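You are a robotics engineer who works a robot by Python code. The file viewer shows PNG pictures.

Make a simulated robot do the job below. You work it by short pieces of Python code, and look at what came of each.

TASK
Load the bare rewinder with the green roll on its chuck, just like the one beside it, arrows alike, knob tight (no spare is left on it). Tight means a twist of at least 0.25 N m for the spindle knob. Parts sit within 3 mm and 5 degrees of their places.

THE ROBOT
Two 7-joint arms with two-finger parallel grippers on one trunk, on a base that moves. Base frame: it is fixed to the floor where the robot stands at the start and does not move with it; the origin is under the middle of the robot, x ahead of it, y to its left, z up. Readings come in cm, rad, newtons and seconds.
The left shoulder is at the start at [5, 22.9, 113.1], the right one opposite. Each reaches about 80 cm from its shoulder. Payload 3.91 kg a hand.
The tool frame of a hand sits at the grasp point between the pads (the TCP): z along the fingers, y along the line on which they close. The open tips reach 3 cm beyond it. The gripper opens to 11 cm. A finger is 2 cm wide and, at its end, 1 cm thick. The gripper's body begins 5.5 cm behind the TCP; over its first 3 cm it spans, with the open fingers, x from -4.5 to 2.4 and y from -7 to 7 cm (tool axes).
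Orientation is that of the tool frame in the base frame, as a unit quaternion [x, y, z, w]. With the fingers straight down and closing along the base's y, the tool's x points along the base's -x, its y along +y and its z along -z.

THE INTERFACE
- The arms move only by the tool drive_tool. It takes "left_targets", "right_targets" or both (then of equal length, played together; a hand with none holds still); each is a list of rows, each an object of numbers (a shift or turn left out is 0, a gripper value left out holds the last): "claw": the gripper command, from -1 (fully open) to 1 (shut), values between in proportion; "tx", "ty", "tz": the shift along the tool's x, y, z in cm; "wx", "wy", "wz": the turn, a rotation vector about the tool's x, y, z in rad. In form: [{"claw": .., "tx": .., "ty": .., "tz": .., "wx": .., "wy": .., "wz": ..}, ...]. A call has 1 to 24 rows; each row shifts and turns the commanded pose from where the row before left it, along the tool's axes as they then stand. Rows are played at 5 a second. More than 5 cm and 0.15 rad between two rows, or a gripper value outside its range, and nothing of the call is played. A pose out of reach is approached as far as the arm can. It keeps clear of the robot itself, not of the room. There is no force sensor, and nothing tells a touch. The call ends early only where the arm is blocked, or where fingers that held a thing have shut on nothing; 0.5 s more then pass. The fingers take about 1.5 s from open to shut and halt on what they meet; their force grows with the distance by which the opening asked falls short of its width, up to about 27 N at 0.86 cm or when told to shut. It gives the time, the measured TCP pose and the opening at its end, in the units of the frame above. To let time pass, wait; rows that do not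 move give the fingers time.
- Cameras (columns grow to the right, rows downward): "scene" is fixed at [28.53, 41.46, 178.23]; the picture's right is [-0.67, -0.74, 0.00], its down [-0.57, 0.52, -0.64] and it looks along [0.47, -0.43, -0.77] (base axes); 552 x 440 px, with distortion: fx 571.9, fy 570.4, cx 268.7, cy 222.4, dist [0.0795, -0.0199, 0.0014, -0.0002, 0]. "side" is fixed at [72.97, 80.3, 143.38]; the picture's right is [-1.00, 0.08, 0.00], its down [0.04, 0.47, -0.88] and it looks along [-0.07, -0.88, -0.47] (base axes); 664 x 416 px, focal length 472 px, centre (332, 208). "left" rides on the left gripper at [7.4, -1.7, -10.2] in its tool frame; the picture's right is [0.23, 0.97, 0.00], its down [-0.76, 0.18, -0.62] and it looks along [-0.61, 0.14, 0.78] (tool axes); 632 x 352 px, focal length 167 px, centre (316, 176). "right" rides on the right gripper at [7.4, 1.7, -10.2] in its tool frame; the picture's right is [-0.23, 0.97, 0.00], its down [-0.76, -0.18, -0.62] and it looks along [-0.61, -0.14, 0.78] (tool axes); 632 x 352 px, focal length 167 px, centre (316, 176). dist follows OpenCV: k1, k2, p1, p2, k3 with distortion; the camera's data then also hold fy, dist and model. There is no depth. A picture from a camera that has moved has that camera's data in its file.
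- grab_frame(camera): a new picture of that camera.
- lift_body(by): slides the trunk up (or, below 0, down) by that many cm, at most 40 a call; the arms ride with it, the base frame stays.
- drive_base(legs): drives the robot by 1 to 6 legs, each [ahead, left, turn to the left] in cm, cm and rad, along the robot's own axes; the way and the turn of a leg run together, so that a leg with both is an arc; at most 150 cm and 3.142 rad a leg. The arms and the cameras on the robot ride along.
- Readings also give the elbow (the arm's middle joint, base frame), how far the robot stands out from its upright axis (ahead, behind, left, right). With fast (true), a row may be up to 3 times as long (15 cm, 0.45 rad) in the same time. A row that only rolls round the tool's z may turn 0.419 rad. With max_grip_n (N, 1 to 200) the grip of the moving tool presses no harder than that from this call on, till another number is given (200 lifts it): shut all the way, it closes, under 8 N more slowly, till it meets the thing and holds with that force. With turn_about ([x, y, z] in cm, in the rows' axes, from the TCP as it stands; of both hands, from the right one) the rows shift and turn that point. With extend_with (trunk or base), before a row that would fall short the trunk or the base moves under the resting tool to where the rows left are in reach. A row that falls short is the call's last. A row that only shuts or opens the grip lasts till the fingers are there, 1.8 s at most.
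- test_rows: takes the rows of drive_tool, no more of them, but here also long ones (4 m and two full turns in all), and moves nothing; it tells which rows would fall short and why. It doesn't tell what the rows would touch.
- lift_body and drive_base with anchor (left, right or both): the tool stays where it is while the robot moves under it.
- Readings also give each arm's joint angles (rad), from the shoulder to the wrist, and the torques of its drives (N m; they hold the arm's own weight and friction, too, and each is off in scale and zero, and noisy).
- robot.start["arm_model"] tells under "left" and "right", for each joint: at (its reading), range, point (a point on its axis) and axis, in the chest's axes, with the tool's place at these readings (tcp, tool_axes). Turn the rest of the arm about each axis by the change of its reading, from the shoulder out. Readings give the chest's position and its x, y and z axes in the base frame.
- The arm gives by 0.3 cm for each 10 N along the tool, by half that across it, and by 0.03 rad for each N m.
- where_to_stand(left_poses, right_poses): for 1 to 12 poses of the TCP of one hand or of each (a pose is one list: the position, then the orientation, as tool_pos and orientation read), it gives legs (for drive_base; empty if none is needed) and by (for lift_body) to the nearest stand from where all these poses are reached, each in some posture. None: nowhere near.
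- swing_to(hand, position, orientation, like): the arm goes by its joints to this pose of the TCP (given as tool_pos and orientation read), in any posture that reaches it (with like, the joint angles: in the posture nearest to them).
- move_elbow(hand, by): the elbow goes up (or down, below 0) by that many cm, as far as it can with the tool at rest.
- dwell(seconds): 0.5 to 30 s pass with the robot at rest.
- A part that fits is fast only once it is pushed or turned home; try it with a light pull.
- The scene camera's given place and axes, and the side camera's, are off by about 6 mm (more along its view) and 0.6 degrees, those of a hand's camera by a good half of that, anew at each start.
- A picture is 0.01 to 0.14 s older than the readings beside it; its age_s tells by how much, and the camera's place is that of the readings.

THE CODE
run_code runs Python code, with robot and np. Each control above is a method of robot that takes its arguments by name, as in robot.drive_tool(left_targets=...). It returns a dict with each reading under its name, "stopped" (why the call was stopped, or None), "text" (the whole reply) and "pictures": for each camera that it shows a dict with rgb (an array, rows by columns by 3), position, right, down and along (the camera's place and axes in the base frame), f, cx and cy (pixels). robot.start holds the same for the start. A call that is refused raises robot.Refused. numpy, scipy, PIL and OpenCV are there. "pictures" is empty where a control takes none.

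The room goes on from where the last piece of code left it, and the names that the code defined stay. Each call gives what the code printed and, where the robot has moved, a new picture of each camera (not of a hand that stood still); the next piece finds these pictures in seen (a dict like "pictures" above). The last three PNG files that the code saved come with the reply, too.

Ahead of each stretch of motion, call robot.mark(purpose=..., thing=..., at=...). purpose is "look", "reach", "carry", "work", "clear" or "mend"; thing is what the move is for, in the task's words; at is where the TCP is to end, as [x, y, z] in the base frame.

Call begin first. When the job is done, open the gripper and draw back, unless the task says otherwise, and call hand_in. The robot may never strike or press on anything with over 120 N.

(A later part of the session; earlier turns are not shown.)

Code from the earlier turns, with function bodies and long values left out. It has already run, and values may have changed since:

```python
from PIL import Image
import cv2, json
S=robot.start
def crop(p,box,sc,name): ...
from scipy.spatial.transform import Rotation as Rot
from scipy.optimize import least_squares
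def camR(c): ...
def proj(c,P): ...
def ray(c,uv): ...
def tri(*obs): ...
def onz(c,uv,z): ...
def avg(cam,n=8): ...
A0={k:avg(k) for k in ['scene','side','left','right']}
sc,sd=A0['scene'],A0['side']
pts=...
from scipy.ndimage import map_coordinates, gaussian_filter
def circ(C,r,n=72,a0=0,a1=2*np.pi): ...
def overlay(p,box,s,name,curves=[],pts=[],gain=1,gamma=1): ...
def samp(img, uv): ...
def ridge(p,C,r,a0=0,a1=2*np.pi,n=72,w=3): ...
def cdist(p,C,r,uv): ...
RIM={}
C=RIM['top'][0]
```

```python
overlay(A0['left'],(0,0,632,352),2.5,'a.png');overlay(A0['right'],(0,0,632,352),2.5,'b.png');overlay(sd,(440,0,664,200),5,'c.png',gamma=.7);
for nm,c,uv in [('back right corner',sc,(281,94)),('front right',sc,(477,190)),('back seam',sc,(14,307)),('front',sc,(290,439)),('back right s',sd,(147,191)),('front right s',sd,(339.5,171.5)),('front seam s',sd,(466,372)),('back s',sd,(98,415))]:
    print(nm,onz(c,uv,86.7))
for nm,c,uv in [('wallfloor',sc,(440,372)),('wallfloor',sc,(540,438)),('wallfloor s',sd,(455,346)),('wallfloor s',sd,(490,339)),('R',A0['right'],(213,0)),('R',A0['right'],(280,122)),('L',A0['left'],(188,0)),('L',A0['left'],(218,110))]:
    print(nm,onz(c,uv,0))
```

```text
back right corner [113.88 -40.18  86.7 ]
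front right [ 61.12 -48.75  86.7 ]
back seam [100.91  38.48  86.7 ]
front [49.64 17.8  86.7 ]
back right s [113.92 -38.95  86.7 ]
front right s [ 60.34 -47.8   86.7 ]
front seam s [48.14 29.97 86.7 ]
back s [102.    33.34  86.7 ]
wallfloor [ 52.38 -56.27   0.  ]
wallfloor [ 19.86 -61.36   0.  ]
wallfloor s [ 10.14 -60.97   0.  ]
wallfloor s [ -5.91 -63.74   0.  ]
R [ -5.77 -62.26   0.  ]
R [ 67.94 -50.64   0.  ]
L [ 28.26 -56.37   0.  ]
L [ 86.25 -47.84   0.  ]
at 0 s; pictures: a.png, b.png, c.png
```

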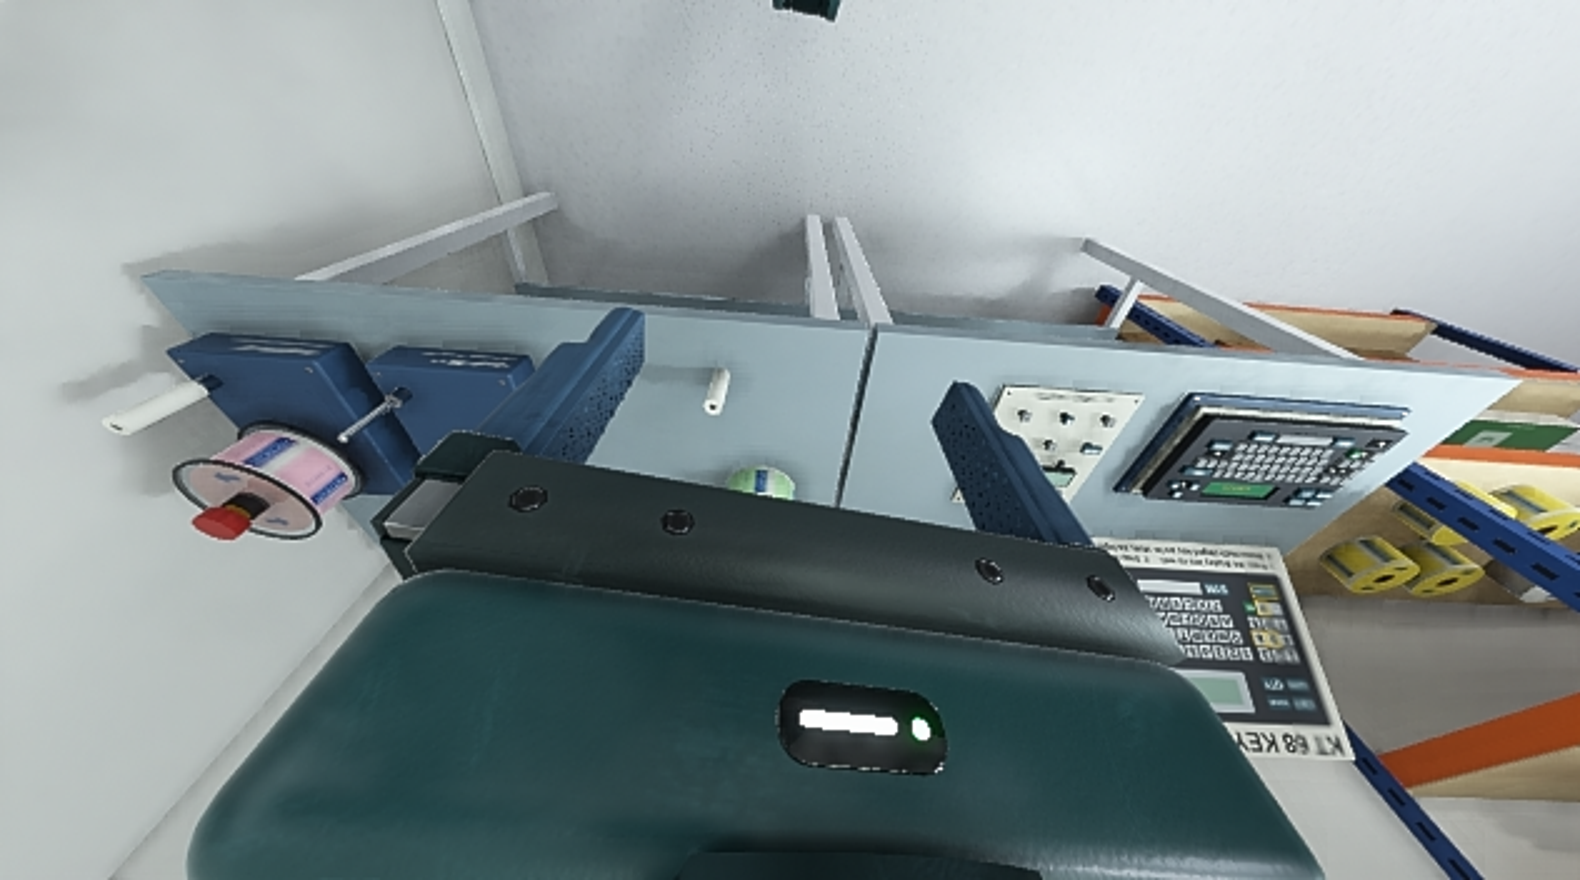

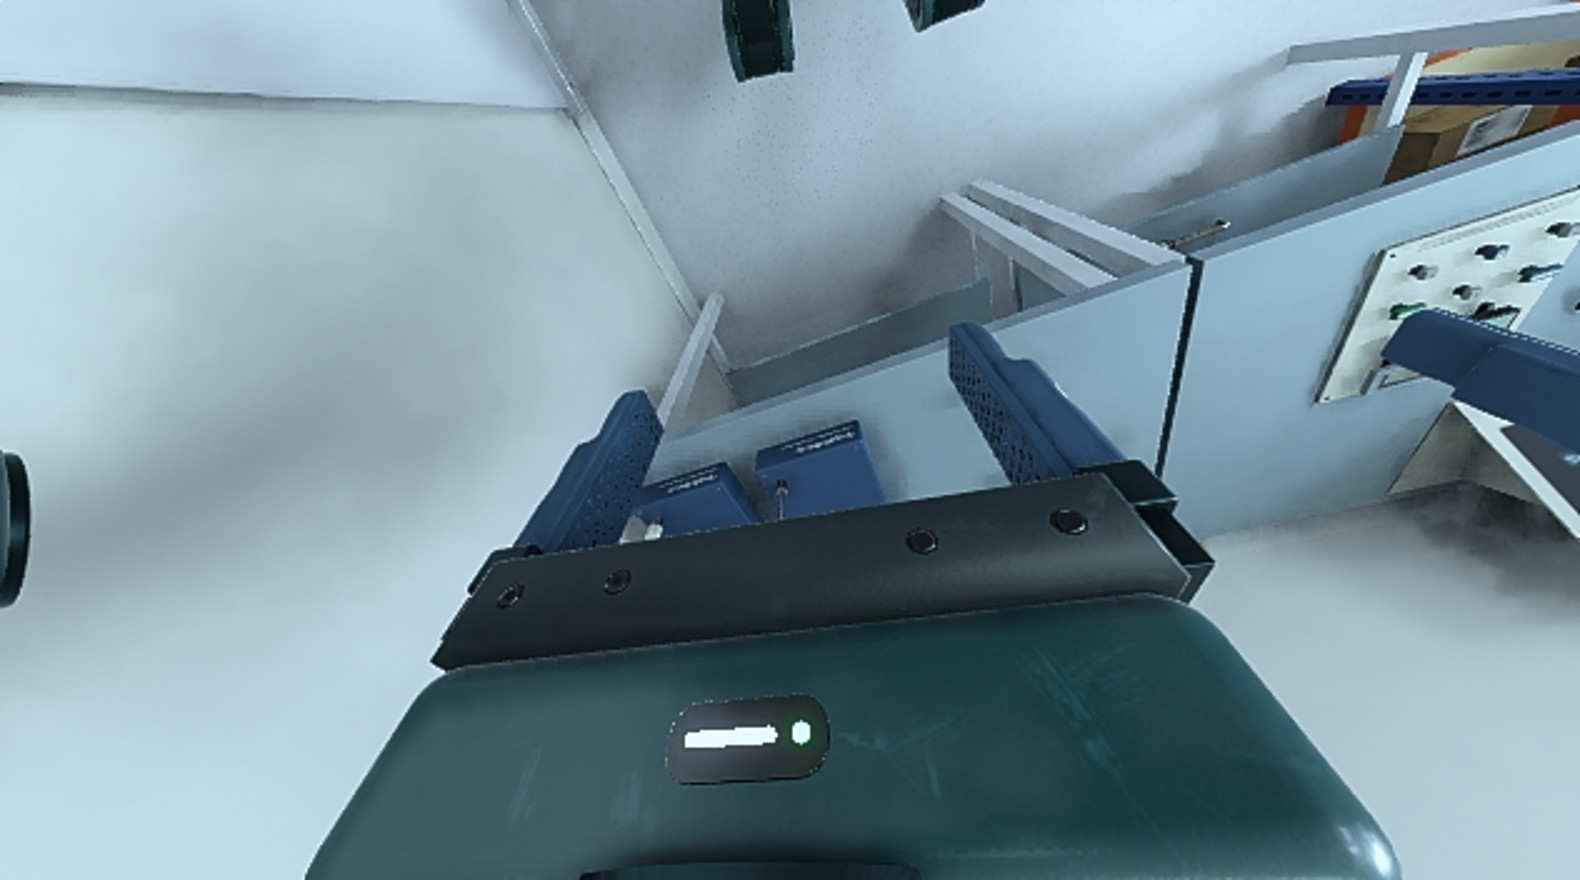

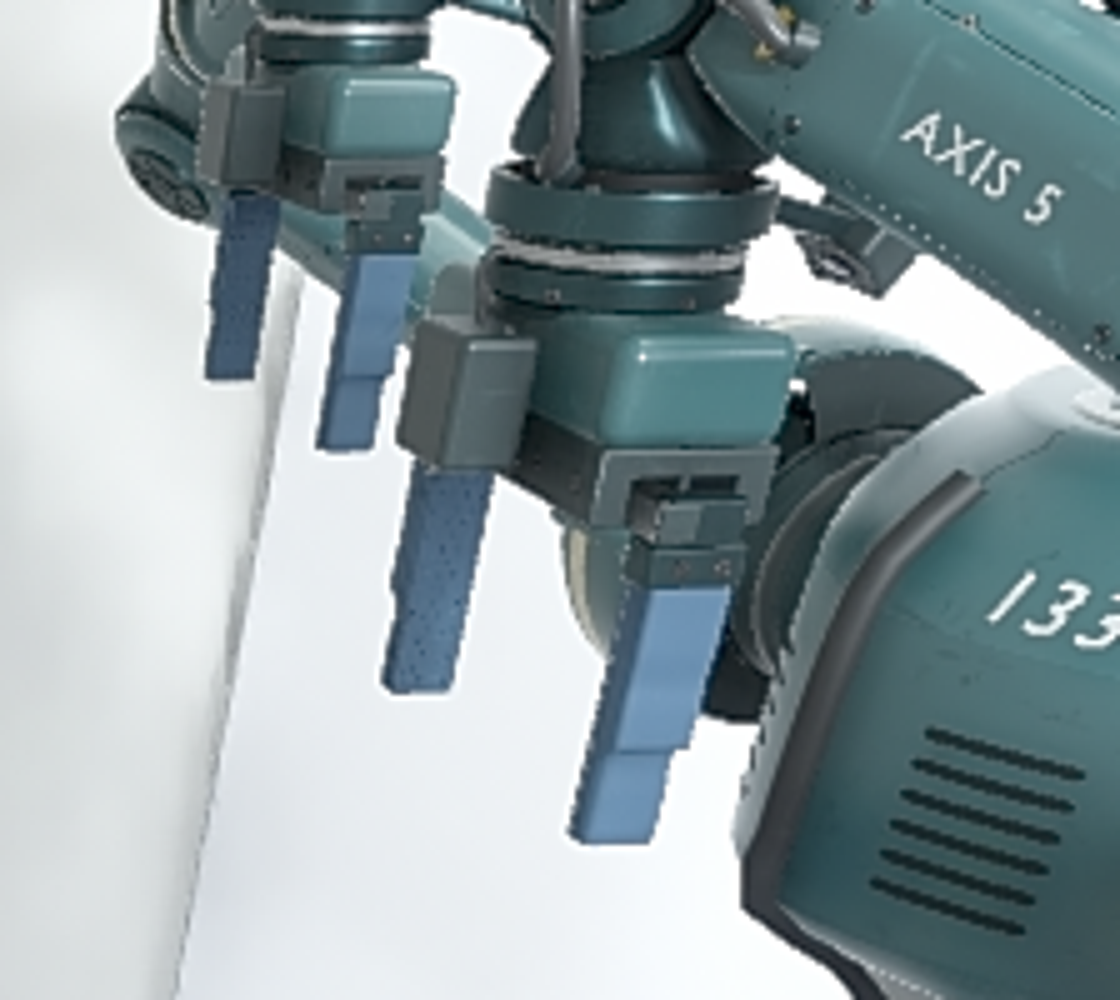

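```python
def cyl(C,r,z0,z1): return [circ([C[0],C[1],z0],r),circ([C[0],C[1],z1],r)]
cs=cyl((76.67,22.12),5.2,86.6,92.57)+cyl((98.89,23.44),1.8,87.2,88.84)+cyl((96.39,29.55),1.2,86.6,92.76)+[circ((76.67,22.12,92.57),1.27)]
overlay(sc,(40,235,220,385),7,'a.png',cs)
overlay(sd,(110,285,330,410),6,'b.png',cs)
overlay(sd,(440,60,664,416),3,'c.png',gamma=.7)
TH=np.radians(9.6); U=np.array([np.cos(TH),np.sin(TH),0]); V=np.array([-np.sin(TH),np.cos(TH),0]); Z=np.array([0,0,1.])
def uvz(P): P=np.array(P,float); return np.array([P@U,P@V,P[2]])
def W(u,v,z): return u*U+v*V+z*Z
for nm,c,uv in [('base FL',sd,(230+892/7,115+757/7)),('base BL',sd,(230+210/7,115+850/7)),('base FR',sd,(230+768/7,115+547/7)),('base BR',sd,(230+163/7,115+610/7))]:
    print(nm,uvz(onz(c,uv,92)))
print('spindle',uvz([75.01,-13.9,92.4]))
print('knee',tri((sd,(490,345)),(A0['right'],(303,31))))
# wall corner line: intersect vertical planes
def hdir(c,uv):
    o,v=ray(c,uv); return o[:2],v[:2]/np.linalg.norm(v[:2])
o1,d1=hdir(sc,(283,60)); o2,d2=hdir(sd,(133,130))
t=np.linalg.solve(np.array([d1,-d2]).T,o2-o1); print('wall corner',uvz([*(o1+t[0]*d1),0]), uvz([113.9,-40,0]))
r=robot.test_rows(right_targets=[{'tx':-20,'tz':10}]); print(r)
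```

```text
base FL [ 58.12 -17.78  92.  ]
base BL [ 79.3  -17.48  92.  ]
base FR [ 58.04 -32.9   92.  ]
base BR [ 79.06 -33.3   92.  ]
spindle [ 71.64 -26.21  92.4 ]
knee (array([ 20.61, -14.85,  46.42]), [np.float64(0.10420542823518253), np.float64(0.10420542823518916)])
wall corner [106.71 -60.64   0.  ] [105.63 -58.43   0.  ]
{'stopped': None, 'text': 'every row is in reach', 'every row is in reach': '', 'pictures': {}}
at 0 s; pictures: scene, side, a.png, b.png, c.png
```

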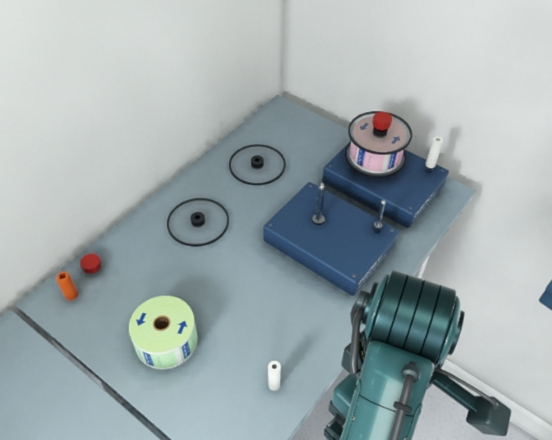

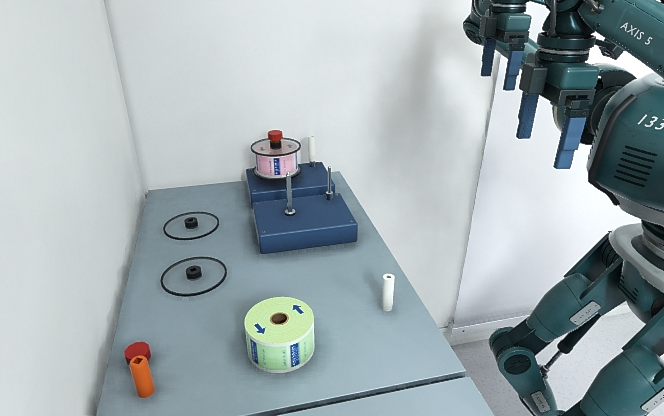

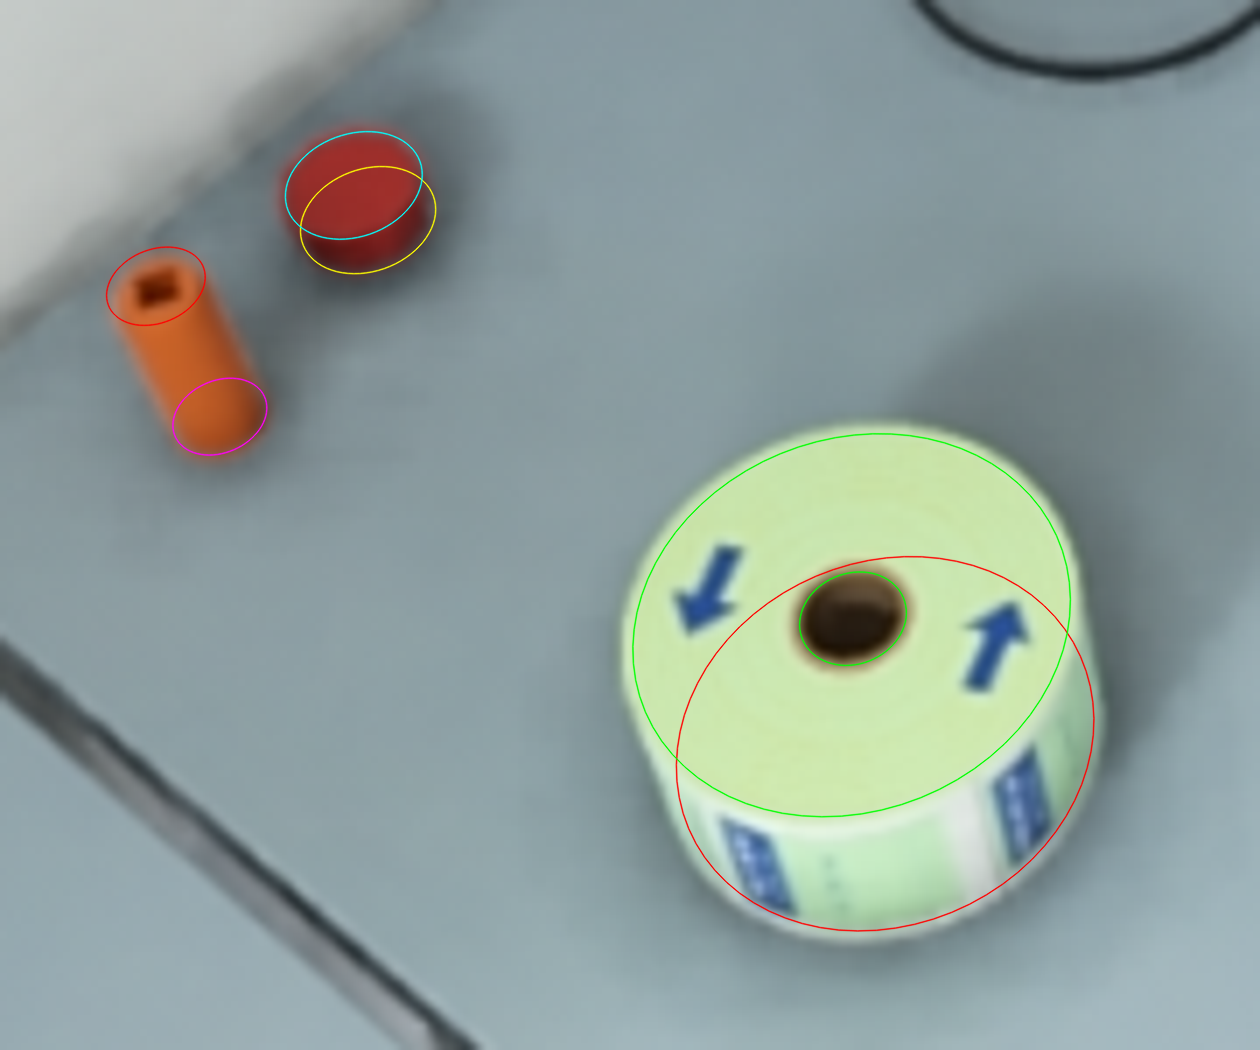

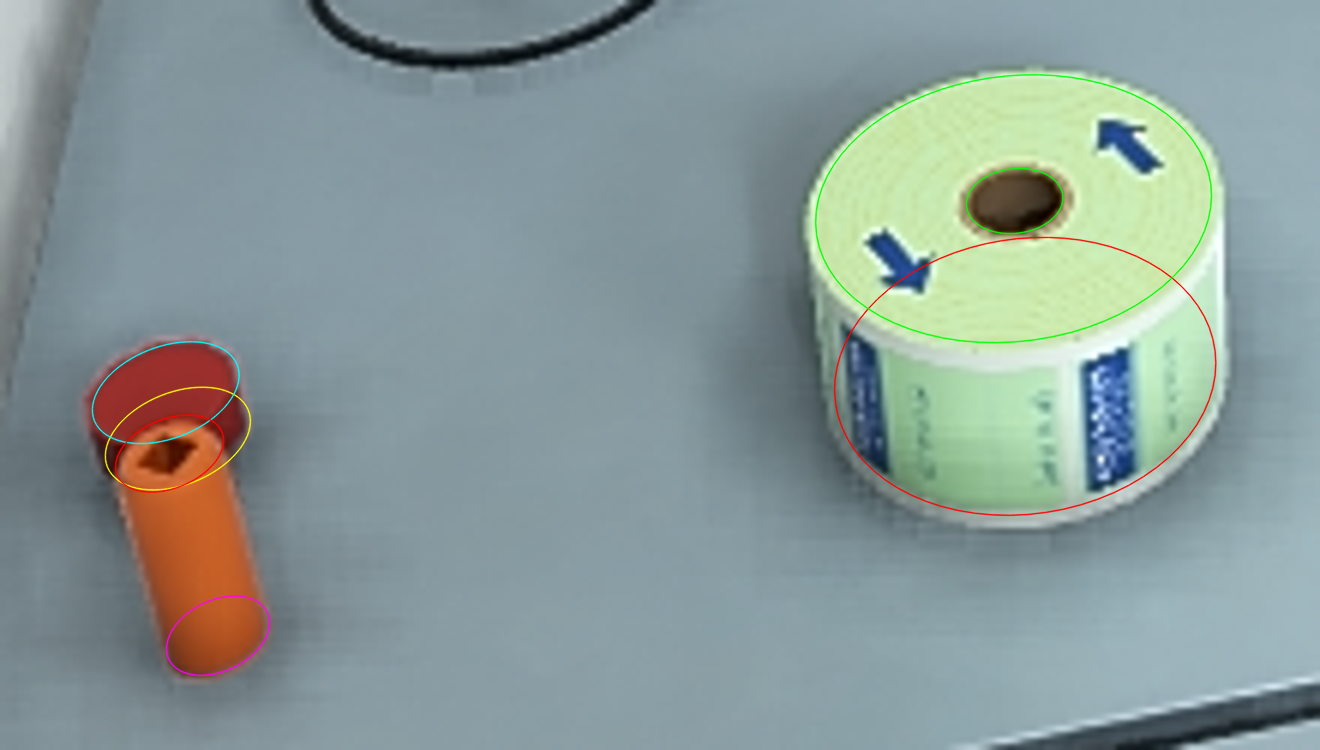

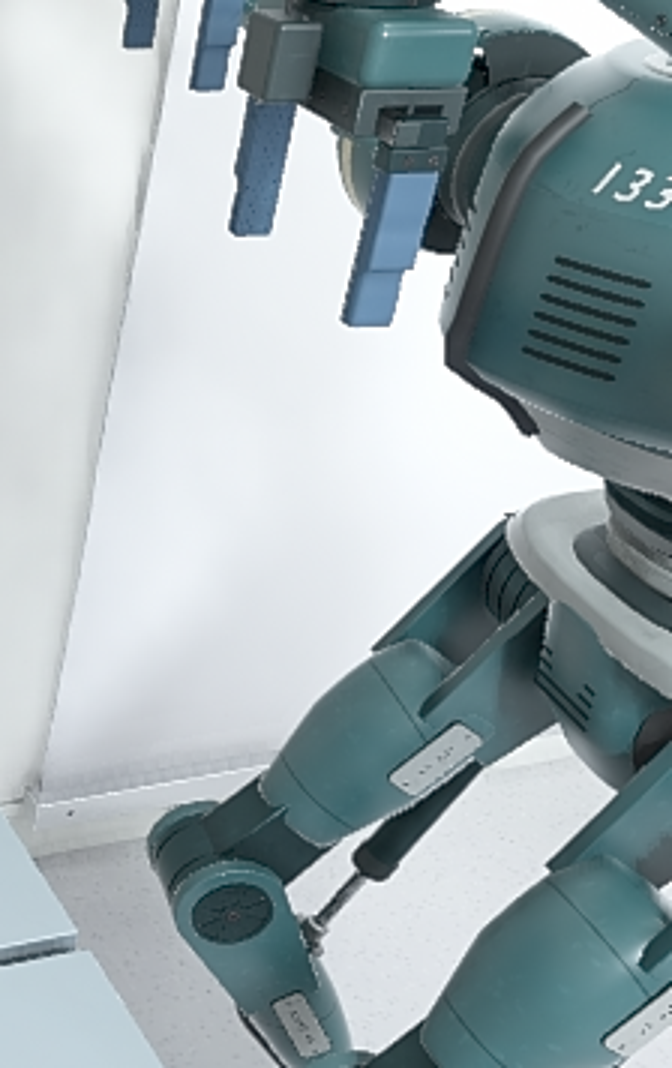

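```python
AM=S['arm_model']
def fk(h,q,full=False):
    m=AM[h]; R=np.eye(3); t=np.zeros(3); pts=[];axs=[]
    for i in range(7):
        p=R@np.array(m['point'][i])+t; a=R@np.array(m['axis'][i]); a/=np.linalg.norm(a)
        pts.append(p); axs.append(a)
        Ri=Rot.from_rotvec(a*(q[i]-m['at'][i])).as_matrix()
        R=Ri@R; t=Ri@(t-p)+p
    P=R@np.array(m['tcp'])+t; Rt=Rot.from_matrix(R@np.array(m['tool_axes']).T).as_matrix()
    return (P,Rt,np.array(pts),np.array(axs)) if full else (P,Rt)
def pose(r,h): return np.array(r[h+'_tool_pos'],float),Rot.from_quat(r[h+'_orientation']).as_matrix()
def chest(r): return np.array(r['chest position'],float),Rot.from_euler('z',r['robot x, y, heading'][2]).as_matrix()
def fingers(P,R,op):
    cs=[]
    for s in (1,-1):
        y=s*op/2; y2=y+s*1.0
        cs.append(np.array([[1,y,-5.5],[1,y,3],[-1,y,3],[-1,y,-5.5]])@R.T+P)
        cs.append(np.array([[1,y,3],[1,y2,3],[1,y2,0],[-1,y2,0],[-1,y2,3],[1,y2,3]])@R.T+P)
    return cs
for h in ('left','right'):
    P,R=pose(S,h); c=A0[h]; print(h,R.T@(c['position']-P),'\n',np.round(camR(c)@R,4).tolist())
    print(S['pictures'][h]['position'],c['position'])
FL=fingers(*pose(S,'left'),11); FR=fingers(*pose(S,'right'),11)
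overlay(A0['left'],(170,100,460,240),5,'a.png',FL,gamma=.7)
overlay(A0['right'],(180,110,632,240),3.5,'b.png',FR+FL,gamma=.7)
overlay(sd,(470,25,600,180),7,'c.png',FL+FR,gamma=.7)
for y in (0,8):
    o,v=ray(sd,(588,172)); print('chest front',o+v*(y-o[1])/v[1])
o,v=ray(sd,(619,285)); print('pelvis front',o+v*(0-o[1])/v[1])
print(robot.grab_frame(camera='left').keys())
```

```text
left [  7.39  -1.73 -10.29] 
 [[0.2271, 0.9739, -0.0017], [-0.7621, 0.1766, -0.6229], [-0.6063, 0.1428, 0.7823]]
[ 30.3   15.99 131.13] [ 30.3   15.99 131.13]
right [  7.31   1.84 -10.44] 
 [[-0.2267, 0.974, -0.001], [-0.7613, -0.1778, -0.6236], [-0.6075, -0.1407, 0.7818]]
[ 25.49 -10.98 134.  ] [ 25.49 -10.98 134.  ]
chest front [ 16.22   0.   106.01]
chest front [ 21.87   8.   109.73]
pelvis front [ 1.29  0.   77.6 ]
dict_keys(['stopped', 'text', 'taken', 'pictures'])
at 0 s; pictures: a.png, b.png, c.png
```

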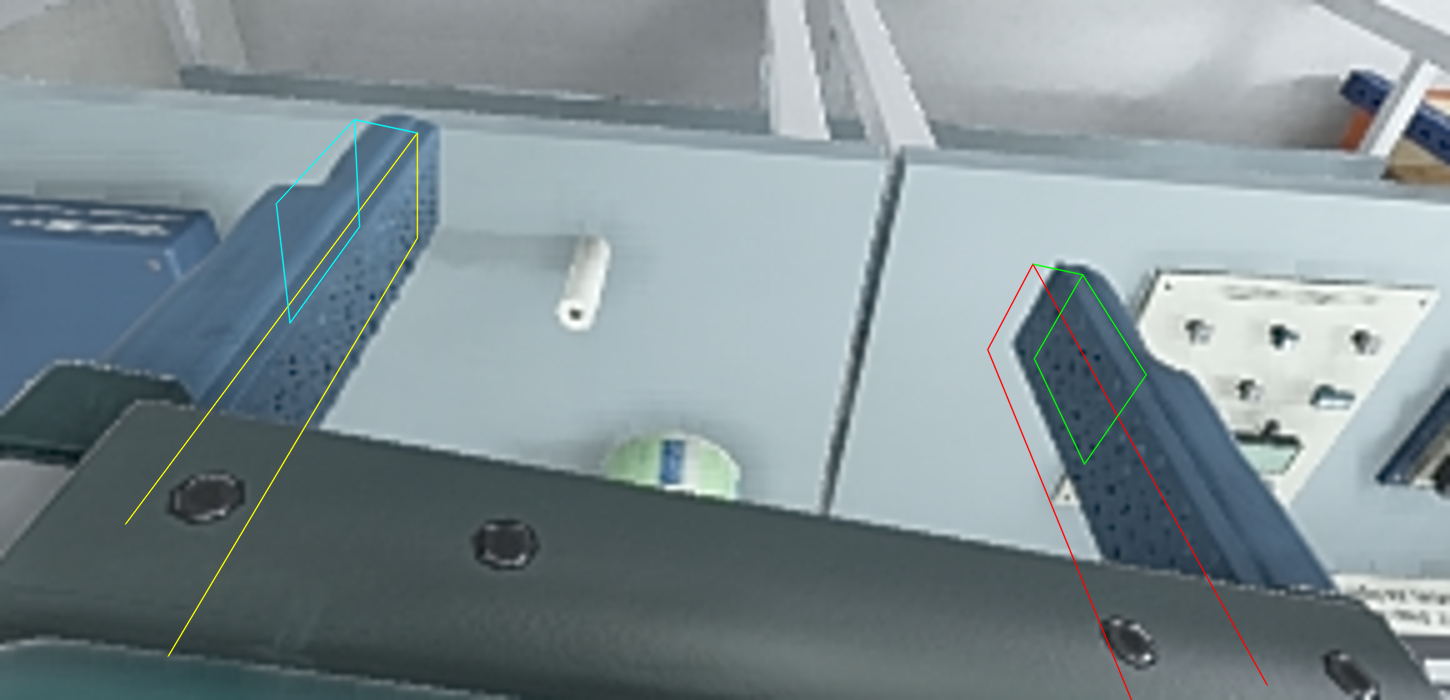

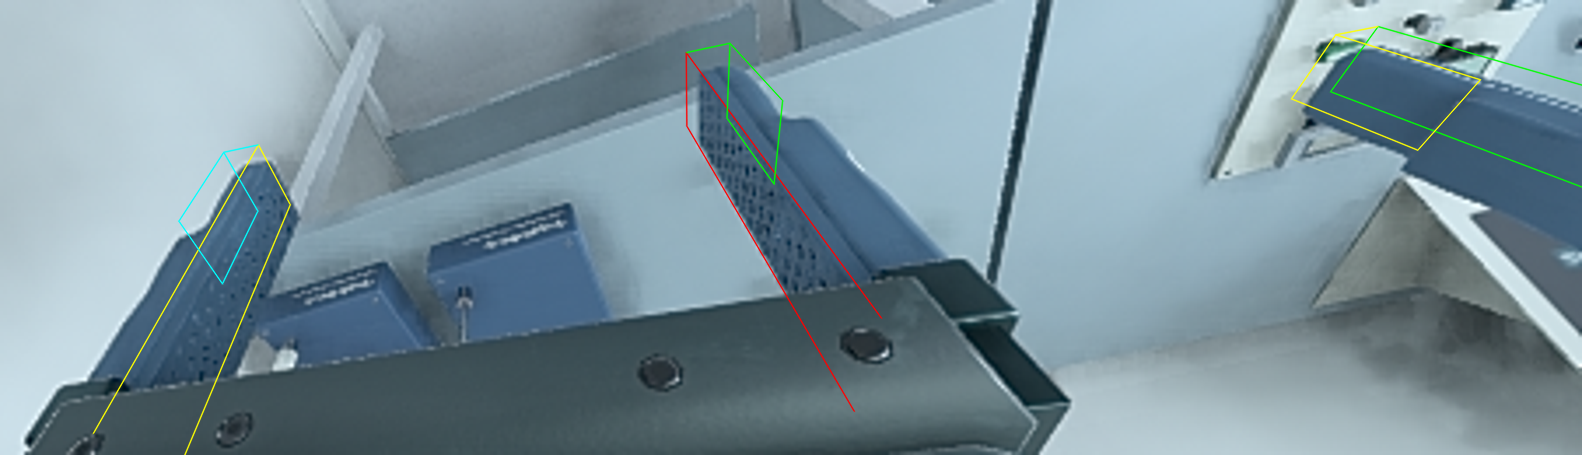

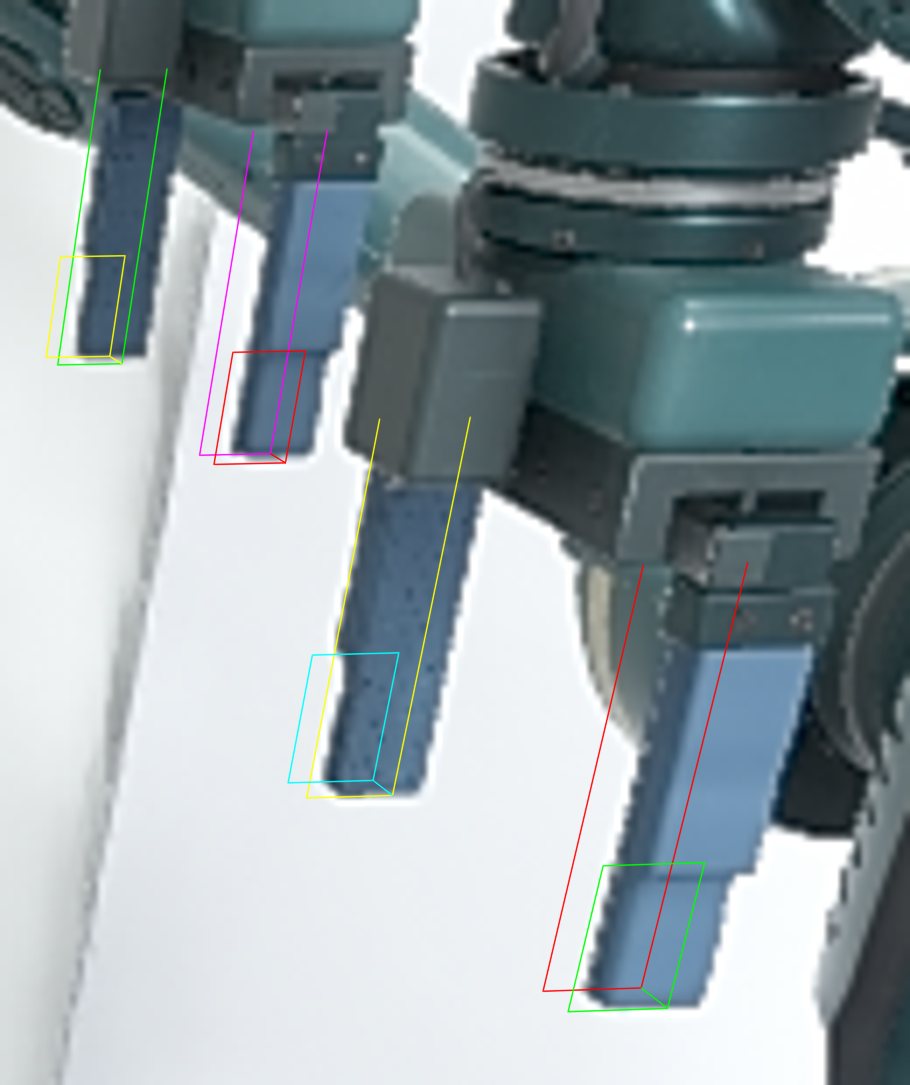

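```python
def grid(p,box,s,name=None,gamma=.7,curves=[],pts=[],step=10,gain=1):
    im=overlay(p,box,s,None,curves,pts,gamma=gamma,gain=gain)
    for x in range((box[0]//step+1)*step,box[2],step):
        X=int((x-box[0])*s); cv2.line(im,(X,0),(X,8),(255,255,0),1); cv2.putText(im,str(x),(X-12,20),0,.4,(255,255,0),1)
    for y in range((box[1]//step+1)*step,box[3],step):
        Y=int((y-box[1])*s); cv2.line(im,(0,Y),(8,Y),(255,255,0),1); cv2.putText(im,str(y),(10,Y+4),0,.4,(255,255,0),1)
    if name: Image.fromarray(im).save(name)
    return im
def hcat(ims,name):
    H=max(i.shape[0] for i in ims); Image.fromarray(np.hstack([np.pad(i,((0,H-i.shape[0]),(0,0),(0,0))) for i in ims])).save(name)
A0['left']=avg('left',24); A0['right']=avg('right',24)
hcat([grid(A0['left'],(220,115,270,165),14),grid(A0['left'],(365,145,415,195),14)],'a.png')
hcat([grid(A0['right'],(225,150,275,200),14),grid(A0['right'],(370,120,420,170),14)],'b.png')
hcat([grid(A0['left'],(60,125,220,185),6),grid(A0['right'],(250,160,360,220),6)],'c.png')
```

```text
at 0 s; pictures: a.png, b.png, c.png
```

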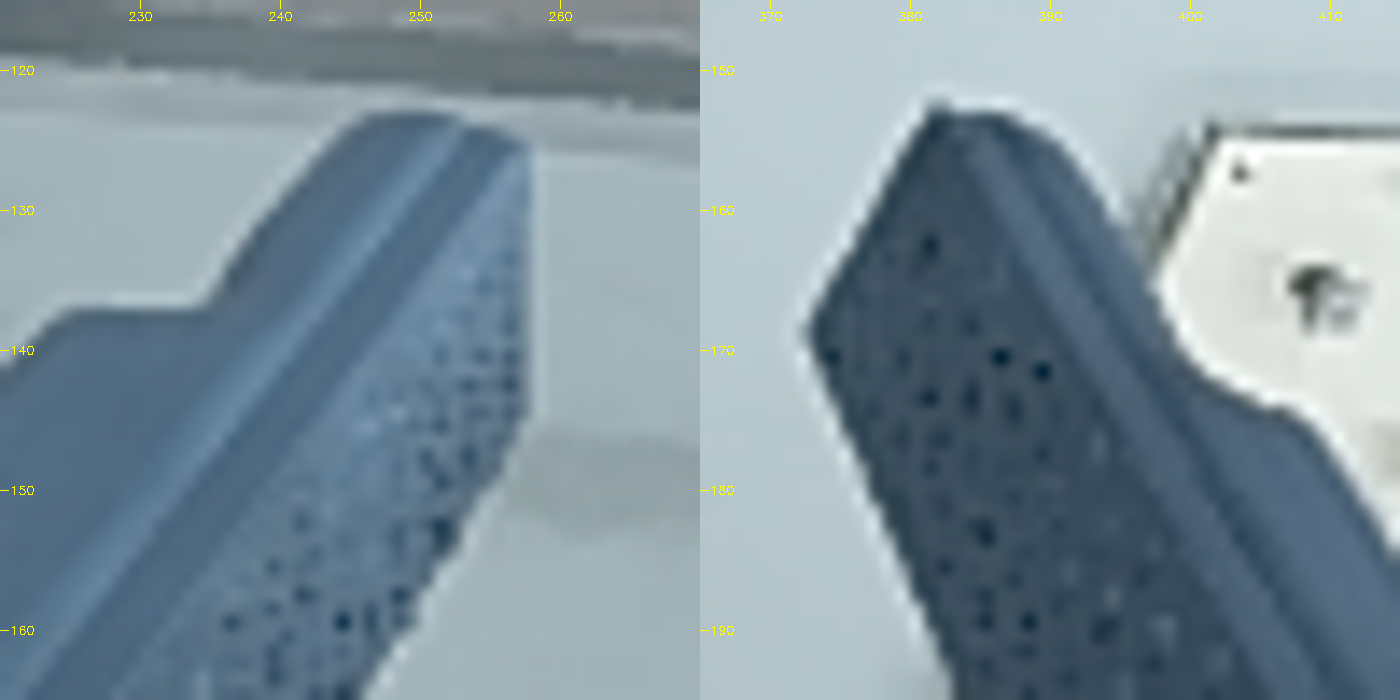

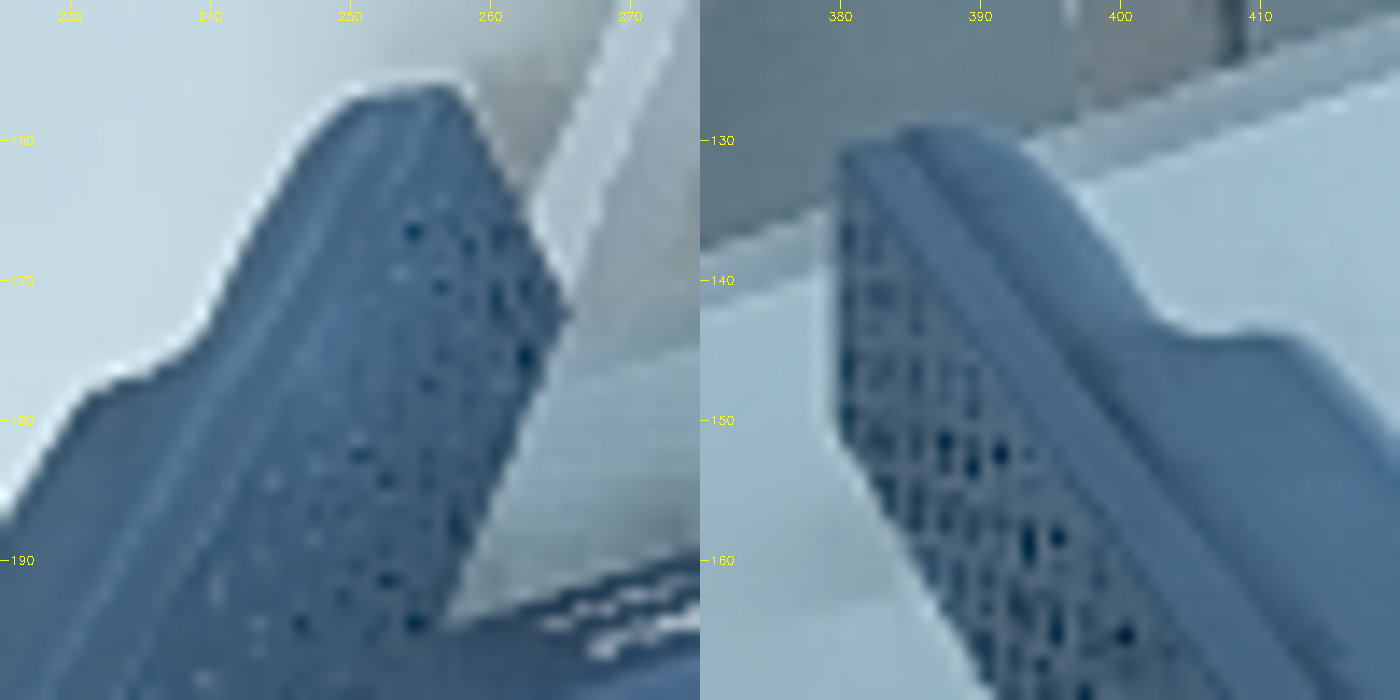

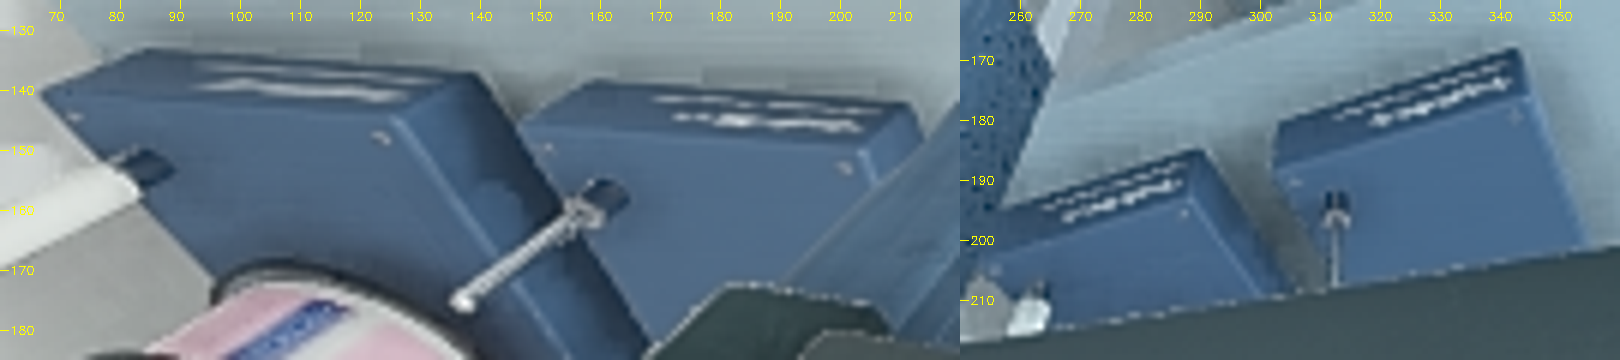

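```python
def blob(p,uv,sign=1,r=3,ch=None):
    a=p['rgbf']; g=(a[...,0] if ch is None else a@np.array(ch))*sign
    u=np.array(uv,float)
    for it in range(4):
        s=np.linspace(-r,r,int(r*8)+1); X,Y=np.meshgrid(s,s); m=X**2+Y**2<=r*r
        v=samp(g,np.stack([X+u[0],Y+u[1]],-1)); bg=np.median(v[m&(X**2+Y**2>(r*.75)**2)]); th=bg+.4*(v[m].max()-bg)
        w=np.clip(v-th,0,None)*m; u=u+np.array([(w*X).sum(),(w*Y).sum()])/w.sum()
    return u
MOUNT={'left':(np.array([7.4,-1.7,-10.2]),Rot.from_matrix([[0.2269,0.974,0],[-0.7617,0.1772,-0.6232],[-0.6069,0.1417,0.782]]).as_matrix()),
       'right':(np.array([7.4,1.7,-10.2]),Rot.from_matrix([[-0.2269,0.974,0],[-0.7617,-0.1772,-0.6232],[-0.6069,-0.1417,0.782]]).as_matrix())}
PAR={};PRI={};OBS={};VW={};TP={}
def par(n,x,sig=None):
    PAR[n]=np.atleast_1d(np.array(x,float))
    if sig is not None: PRI[n]=(PAR[n].copy(),np.broadcast_to(np.array(sig,float),PAR[n].shape))
for c in ('scene','side'): par('c_'+c,np.zeros(6),[.4,.4,.8,.007,.007,.007])
for c in ('left','right'): par('c_'+c,np.zeros(6),[.25,.25,.45,.004,.004,.004])
rv=lambda w: cv2.Rodrigues(np.array(w,float))[0]
def addpose(key,r,h,pic=None):
    P,R=pose(r,h)
    if pic is not None:
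        R2=camR(pic).T@MOUNT[h][1]; R=Rot.from_matrix([R,R2]).mean().as_matrix()
        P2=np.array(pic['position'])-R@MOUNT[h][0]; P=(P+P2)/2
    TP[key]=(P,R); par('p_'+key,np.zeros(6),[.06,.06,.06,.0015,.0015,.0015])
    if pic is not None: VW[key]=(h,pic)
def tp(key,X=PAR):
    P,R=TP[key]; d=X['p_'+key]; return P+d[:3],rv(d[3:])@R
def handcam(h,P,R,pic=None,X=PAR):
    d=X['c_'+h]; Rc=MOUNT[h][1]@R.T; pos=P+R@MOUNT[h][0]+Rc.T@d[:3]; Rc=rv(d[3:])@Rc
    c=dict(pic if pic is not None else A0[h]); c.update(position=pos,right=Rc[0],down=Rc[1],along=Rc[2],ok=1); return c
def fixcam(n,pic=None,X=PAR):
    d=X['c_'+n]; Rc=FIXR[n]; pos=A0[n]['position']+Rc.T@d[:3]; Rc=rv(d[3:])@Rc
    c=dict(pic if pic is not None else A0[n]); c.update(position=pos,right=Rc[0],down=Rc[1],along=Rc[2],ok=1); return c
FIXR={n:camR(A0[n]) for n in ('scene','side')}
def camR(c):
    R=np.array([c['right'],c['down'],c['along']],float)
    if c.get('ok'): return R
    u,s,vt=np.linalg.svd(R); return u@vt
def cam(v,X=PAR):
    if v in ('scene','side'): return fixcam(v,None,X)
    h,pic=VW[v]; return handcam(h,*tp(v,X),pic,X)
def opt(v,L,uv,sig=.35,tag=None):
    f=(lambda X:X[L]) if isinstance(L,str) else L; uv=np.array(uv,float)
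    OBS[(v,tag or L)]=lambda X:(proj(cam(v,X),f(X))-uv).ravel()/sig
def cres(c,C,r,uv):
    # distance in px of image points from a level circle
    K=np.array([[c['f'],0,c['cx']],[0,c.get('fy',c['f']),c['cy']],[0,0,1]]); d=c.get('dist'); d=np.zeros(5) if d is None else np.array(d,float)
    xy=cv2.undistortPoints(np.array(uv,float).reshape(-1,1,2),K,d).reshape(-1,2); v=np.c_[xy,np.ones(len(xy))]@camR(c); o=np.array(c['position'])
    Q=o+v*((C[2]-o[2])/v[:,2])[:,None]; a=np.arctan2(Q[:,1]-C[1],Q[:,0]-C[0])
    pt=lambda a:proj(c,np.stack([C[0]+r*np.cos(a),C[1]+r*np.sin(a),np.full(len(a),C[2])],1))
    q=pt(a); t=pt(a+1e-3)-q; t/=np.linalg.norm(t,axis=1)[:,None]; e=uv-q
    return e[:,0]*t[:,1]-e[:,1]*t[:,0]
def ocirc(v,L,rn,uv,sig=.6,tag=None):
    f=(lambda X:X[L]) if isinstance(L,str) else L
    OBS[(v,tag or L)]=lambda X:cres(cam(v,X),f(X),X[rn][0],uv)/sig
class Rec(dict):
    def __getitem__(s,k): s.used.add(k); return dict.__getitem__(s,k)
def solve(show=2.0,it=6):
    global COV,IDX
    names=list(PAR); IDX={}; n=0
    for k in names: IDX[k]=slice(n,n+len(PAR[k])); n+=len(PAR[k])
    for _ in range(it):
        H=np.eye(n)*1e-4; g=np.zeros(n)
        for k,(m,s) in PRI.items():
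            i=np.arange(n)[IDX[k]]; H[i,i]+=1/s**2; g[i]+=(PAR[k]-m)/s**2
        for key,f in OBS.items():
            X=Rec(PAR); X.used=set(); r=f(X); us=list(X.used); X=dict(PAR); J=[];ii=[]
            for k in us:
                for j in range(len(PAR[k])):
                    x=PAR[k].copy(); x[j]+=1e-5; X[k]=x; J.append((f(X)-r)/1e-5); ii.append(IDX[k].start+j)
                X[k]=PAR[k]
            J=np.array(J); w=1/np.maximum(1,np.abs(r)/2); H[np.ix_(ii,ii)]+=(J*w)@J.T; g[ii]+=J@(w*r)
        dx=-np.linalg.solve(H,g)
        for k in names: PAR[k]=PAR[k]+dx[IDX[k]]
    COV=np.linalg.inv(H)
    for key,f in OBS.items():
        r=f(PAR)
        if np.sqrt((r**2).mean())>show: print('  res',key,np.round(r,1) if len(r)<9 else np.sqrt((r**2).mean()))
def show(*ks):
    for k in ks: print(k,np.round(PAR[k],3).tolist(),'+-',np.round(np.sqrt(np.diag(COV)[IDX[k]]),3).tolist())
addpose('L0',S,'left',A0['left']); addpose('R0',S,'right',A0['right'])
def toolpts(key,pts):
    pts=np.array(pts,float)
    def f(X):
        P,R=tp(key,X); return (pts*[X['pad'][0],1,X['pad'][1]/3])@R.T+P
    return f
par('pad',[1,3],[.04,.04])
PC=[[1,-5.5,3],[-1,-5.5,3],[1,5.5,3],[-1,5.5,3]]
opt('L0',toolpts('L0',PC),[(257.9,125.0),(257.8,145.4),(381.8,152.2),(372.4,168.6)],.4,'pads')
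opt('R0',toolpts('R0',PC),[(257.5,155.9),(265.8,172.4),(379.9,130.4),(379.9,151.1)],.4,'pads')
s7=lambda x,y:(470+x/7,25+y/7)
opt('side',toolpts('L0',[[1,-5.5,3],[-1,-5.5,3],[-1,5.5,3]]),[s7(423,794),s7(337,797),s7(584,987)],.6,'padsL0')
opt('side',toolpts('R0',[[1,-5.5,3],[-1,5.5,3]]),[s7(146,356),s7(229,450)],.6,'padsR0')
# rail screws
par('rail',[2.4,-6.5,2,4],[.1,2,2,2])
def railf(key):
    def f(X):
        P,R=tp(key,X); x,z,a,b=X['rail']; return np.array([[x,-b,z],[x,-a,z],[x,a,z],[x,b,z]])@R.T+P
    return f
opt('L0',railf('L0'),[(170+206/5,100+497/5),(170+505/5,100+544/5),(170+1128/5,100+641/5),(170+1350/5,100+676/5)],.5,'rail')
opt('R0',railf('R0'),[(510/2.5,595/2.5),(180+233/3.5,110+429/3.5),(180+660/3.5,110+372/3.5),(180+867/3.5,110+345/3.5)],.5,'rail')
s6=lambda x,y:(290+x/6,90+y/6); d7=lambda x,y:(230+x/7,115+y/7)
SCR={'sA':{'scene':s6(122,576),'side':d7(190,617)},
'sB':{'scene':s6(610,842),'side':d7(752,556),'L0':(151.3,149.6),'R0':(305.8,190.3)},
'sC':{'scene':s6(240,457),'side':d7(172,525)},
'sD':{'side':d7(851,743),'L0':(201,152.8),'R0':(342.4,179.4),'scene':(357,277)},
'sE':{'side':d7(236,818),'scene':(270,226)},
'sF':{'scene':s6(722,708),'L0':(123.6,147.8),'R0':(287.4,195.4)},
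'sG':{'scene':s6(913,483),'L0':(72.4,144.4),'R0':(255.8,205)}}
for k,o in SCR.items():
    par(k,onz(sc,o['scene'],92.05))
    for v,uv in o.items():
        b=blob(cam(v),uv,1,2.5); 
        if np.linalg.norm(b-uv)>1: print(k,v,uv,b)
        opt(v,k,b if (np.linalg.norm(b-uv)<1 or (v=='scene' and k in('sD','sE'))) else uv,.4)
par('zs',92.05); OBS['level']=lambda X:np.array([X[k][2]-X['zs'][0] for k in SCR])/.02
par('rrim',6.2)
for k in ('fl1','fl2','top'):
    par(k,RIM[k][0][:3])
    for v,(p,uv) in zip(('scene','side'),RIM[k][1]): ocirc(v,k,'rrim',uv,1.0)
OBS['level2']=lambda X:np.array([X['fl1'][2]-X['fl2'][2]])/.02
par('roller',[57.77,13.74,93.8])
for v,uv in (('scene',(274,364)),('side',(389,276)),('L0',(285.1,162.8))):
    b=blob(cam(v),uv,-1,2.2); print(v,b); opt(v,'roller',b if np.linalg.norm(b-uv)<1.3 else uv,.4)
for k,r in (('chuck',4.5),('roll',10)):
    par(k,tri((sc,pts[k][0]),(sd,pts[k][1]))[0])
    for v,uv in zip(('scene','side'),pts[k]): opt(v,k,uv,.35)
par('pincol',[65.64,-20.47,93.54])
for v,uv in (('scene',pts['pin collar'][0]),('side',pts['pin collar'][1]),('L0',(157.3,160.7)),('R0',(312.7,196))): opt(v,'pincol',uv,.5)
solve(1.2); show(*[k for k in PAR])
```

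```text
sB side (337.42857142857144, 194.42857142857144) [338.34 191.53]
sC side (254.57142857142858, 190.0) [254.76 191.9 ]
sD scene (357, 277) [354.12 276.3 ]
sG scene (442.16666666666663, 170.5) [445.58 165.9 ]
sG L0 (72.4, 144.4) [ 70.87 147.89]
sG R0 (255.8, 205) [254.44 208.65]
scene [274.21 366.73]
side [388.89 277.05]
L0 [285.1  162.88]
  res ('scene', 'sD') [-0.2 -1.7]
  res ('scene', 'roller') [0.4 1.9]
  res ('side', 'roller') [-1.7 -1.1]
c_scene [0.183, -0.143, -0.314, 0.0, -0.005, -0.005] +- [0.262, 0.278, 0.336, 0.003, 0.003, 0.002]
c_side [-0.151, 0.081, 0.764, -0.001, 0.003, 0.003] +- [0.262, 0.184, 0.398, 0.002, 0.002, 0.002]
c_left [-0.238, 0.065, 0.054, 0.005, 0.009, 0.007] +- [0.028, 0.046, 0.047, 0.003, 0.002, 0.002]
c_right [-0.017, -0.183, -0.148, -0.002, 0.006, 0.006] +- [0.031, 0.045, 0.048, 0.002, 0.002, 0.002]
p_L0 [-0.003, 0.0, -0.004, 0.0, -0.0, 0.0] +- [0.054, 0.057, 0.054, 0.001, 0.001, 0.001]
p_R0 [0.001, 0.007, 0.005, -0.0, -0.0, 0.0] +- [0.055, 0.058, 0.055, 0.001, 0.001, 0.001]
pad [0.976, 2.999] +- [0.013, 0.039]
rail [2.306, -6.267, 2.477, 4.516] +- [0.052, 0.06, 0.026, 0.044]
sA [82.919, -20.742, 91.025] +- [0.257, 0.202, 0.198]
sB [63.657, -23.891, 91.031] +- [0.176, 0.173, 0.197]
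sC [84.138, -28.037, 91.028] +- [0.267, 0.227, 0.198]
sD [61.518, -10.512, 91.024] +- [0.16, 0.131, 0.196]
sE [80.725, -7.361, 91.029] +- [0.243, 0.163, 0.197]
sF [64.847, -31.136, 91.028] +- [0.192, 0.202, 0.197]
sG [67.041, -44.531, 91.026] +- [0.211, 0.258, 0.198]
zs [91.027] +- [0.197]
rrim [6.27] +- [0.033]
fl1 [94.669, 0.386, 86.119] +- [0.31, 0.174, 0.251]
fl2 [98.928, -20.09, 86.117] +- [0.333, 0.227, 0.252]
top [78.594, -35.948, 99.466] +- [0.236, 0.249, 0.196]
roller [57.879, 12.966, 93.055] +- [0.144, 0.112, 0.186]
chuck [96.628, 28.895, 92.293] +- [0.337, 0.208, 0.262]
roll [76.82, 21.475, 92.125] +- [0.226, 0.16, 0.219]
pincol [65.751, -21.893, 92.646] +- [0.191, 0.192, 0.221]
at 0 s; pictures: none, as the robot has not moved
```

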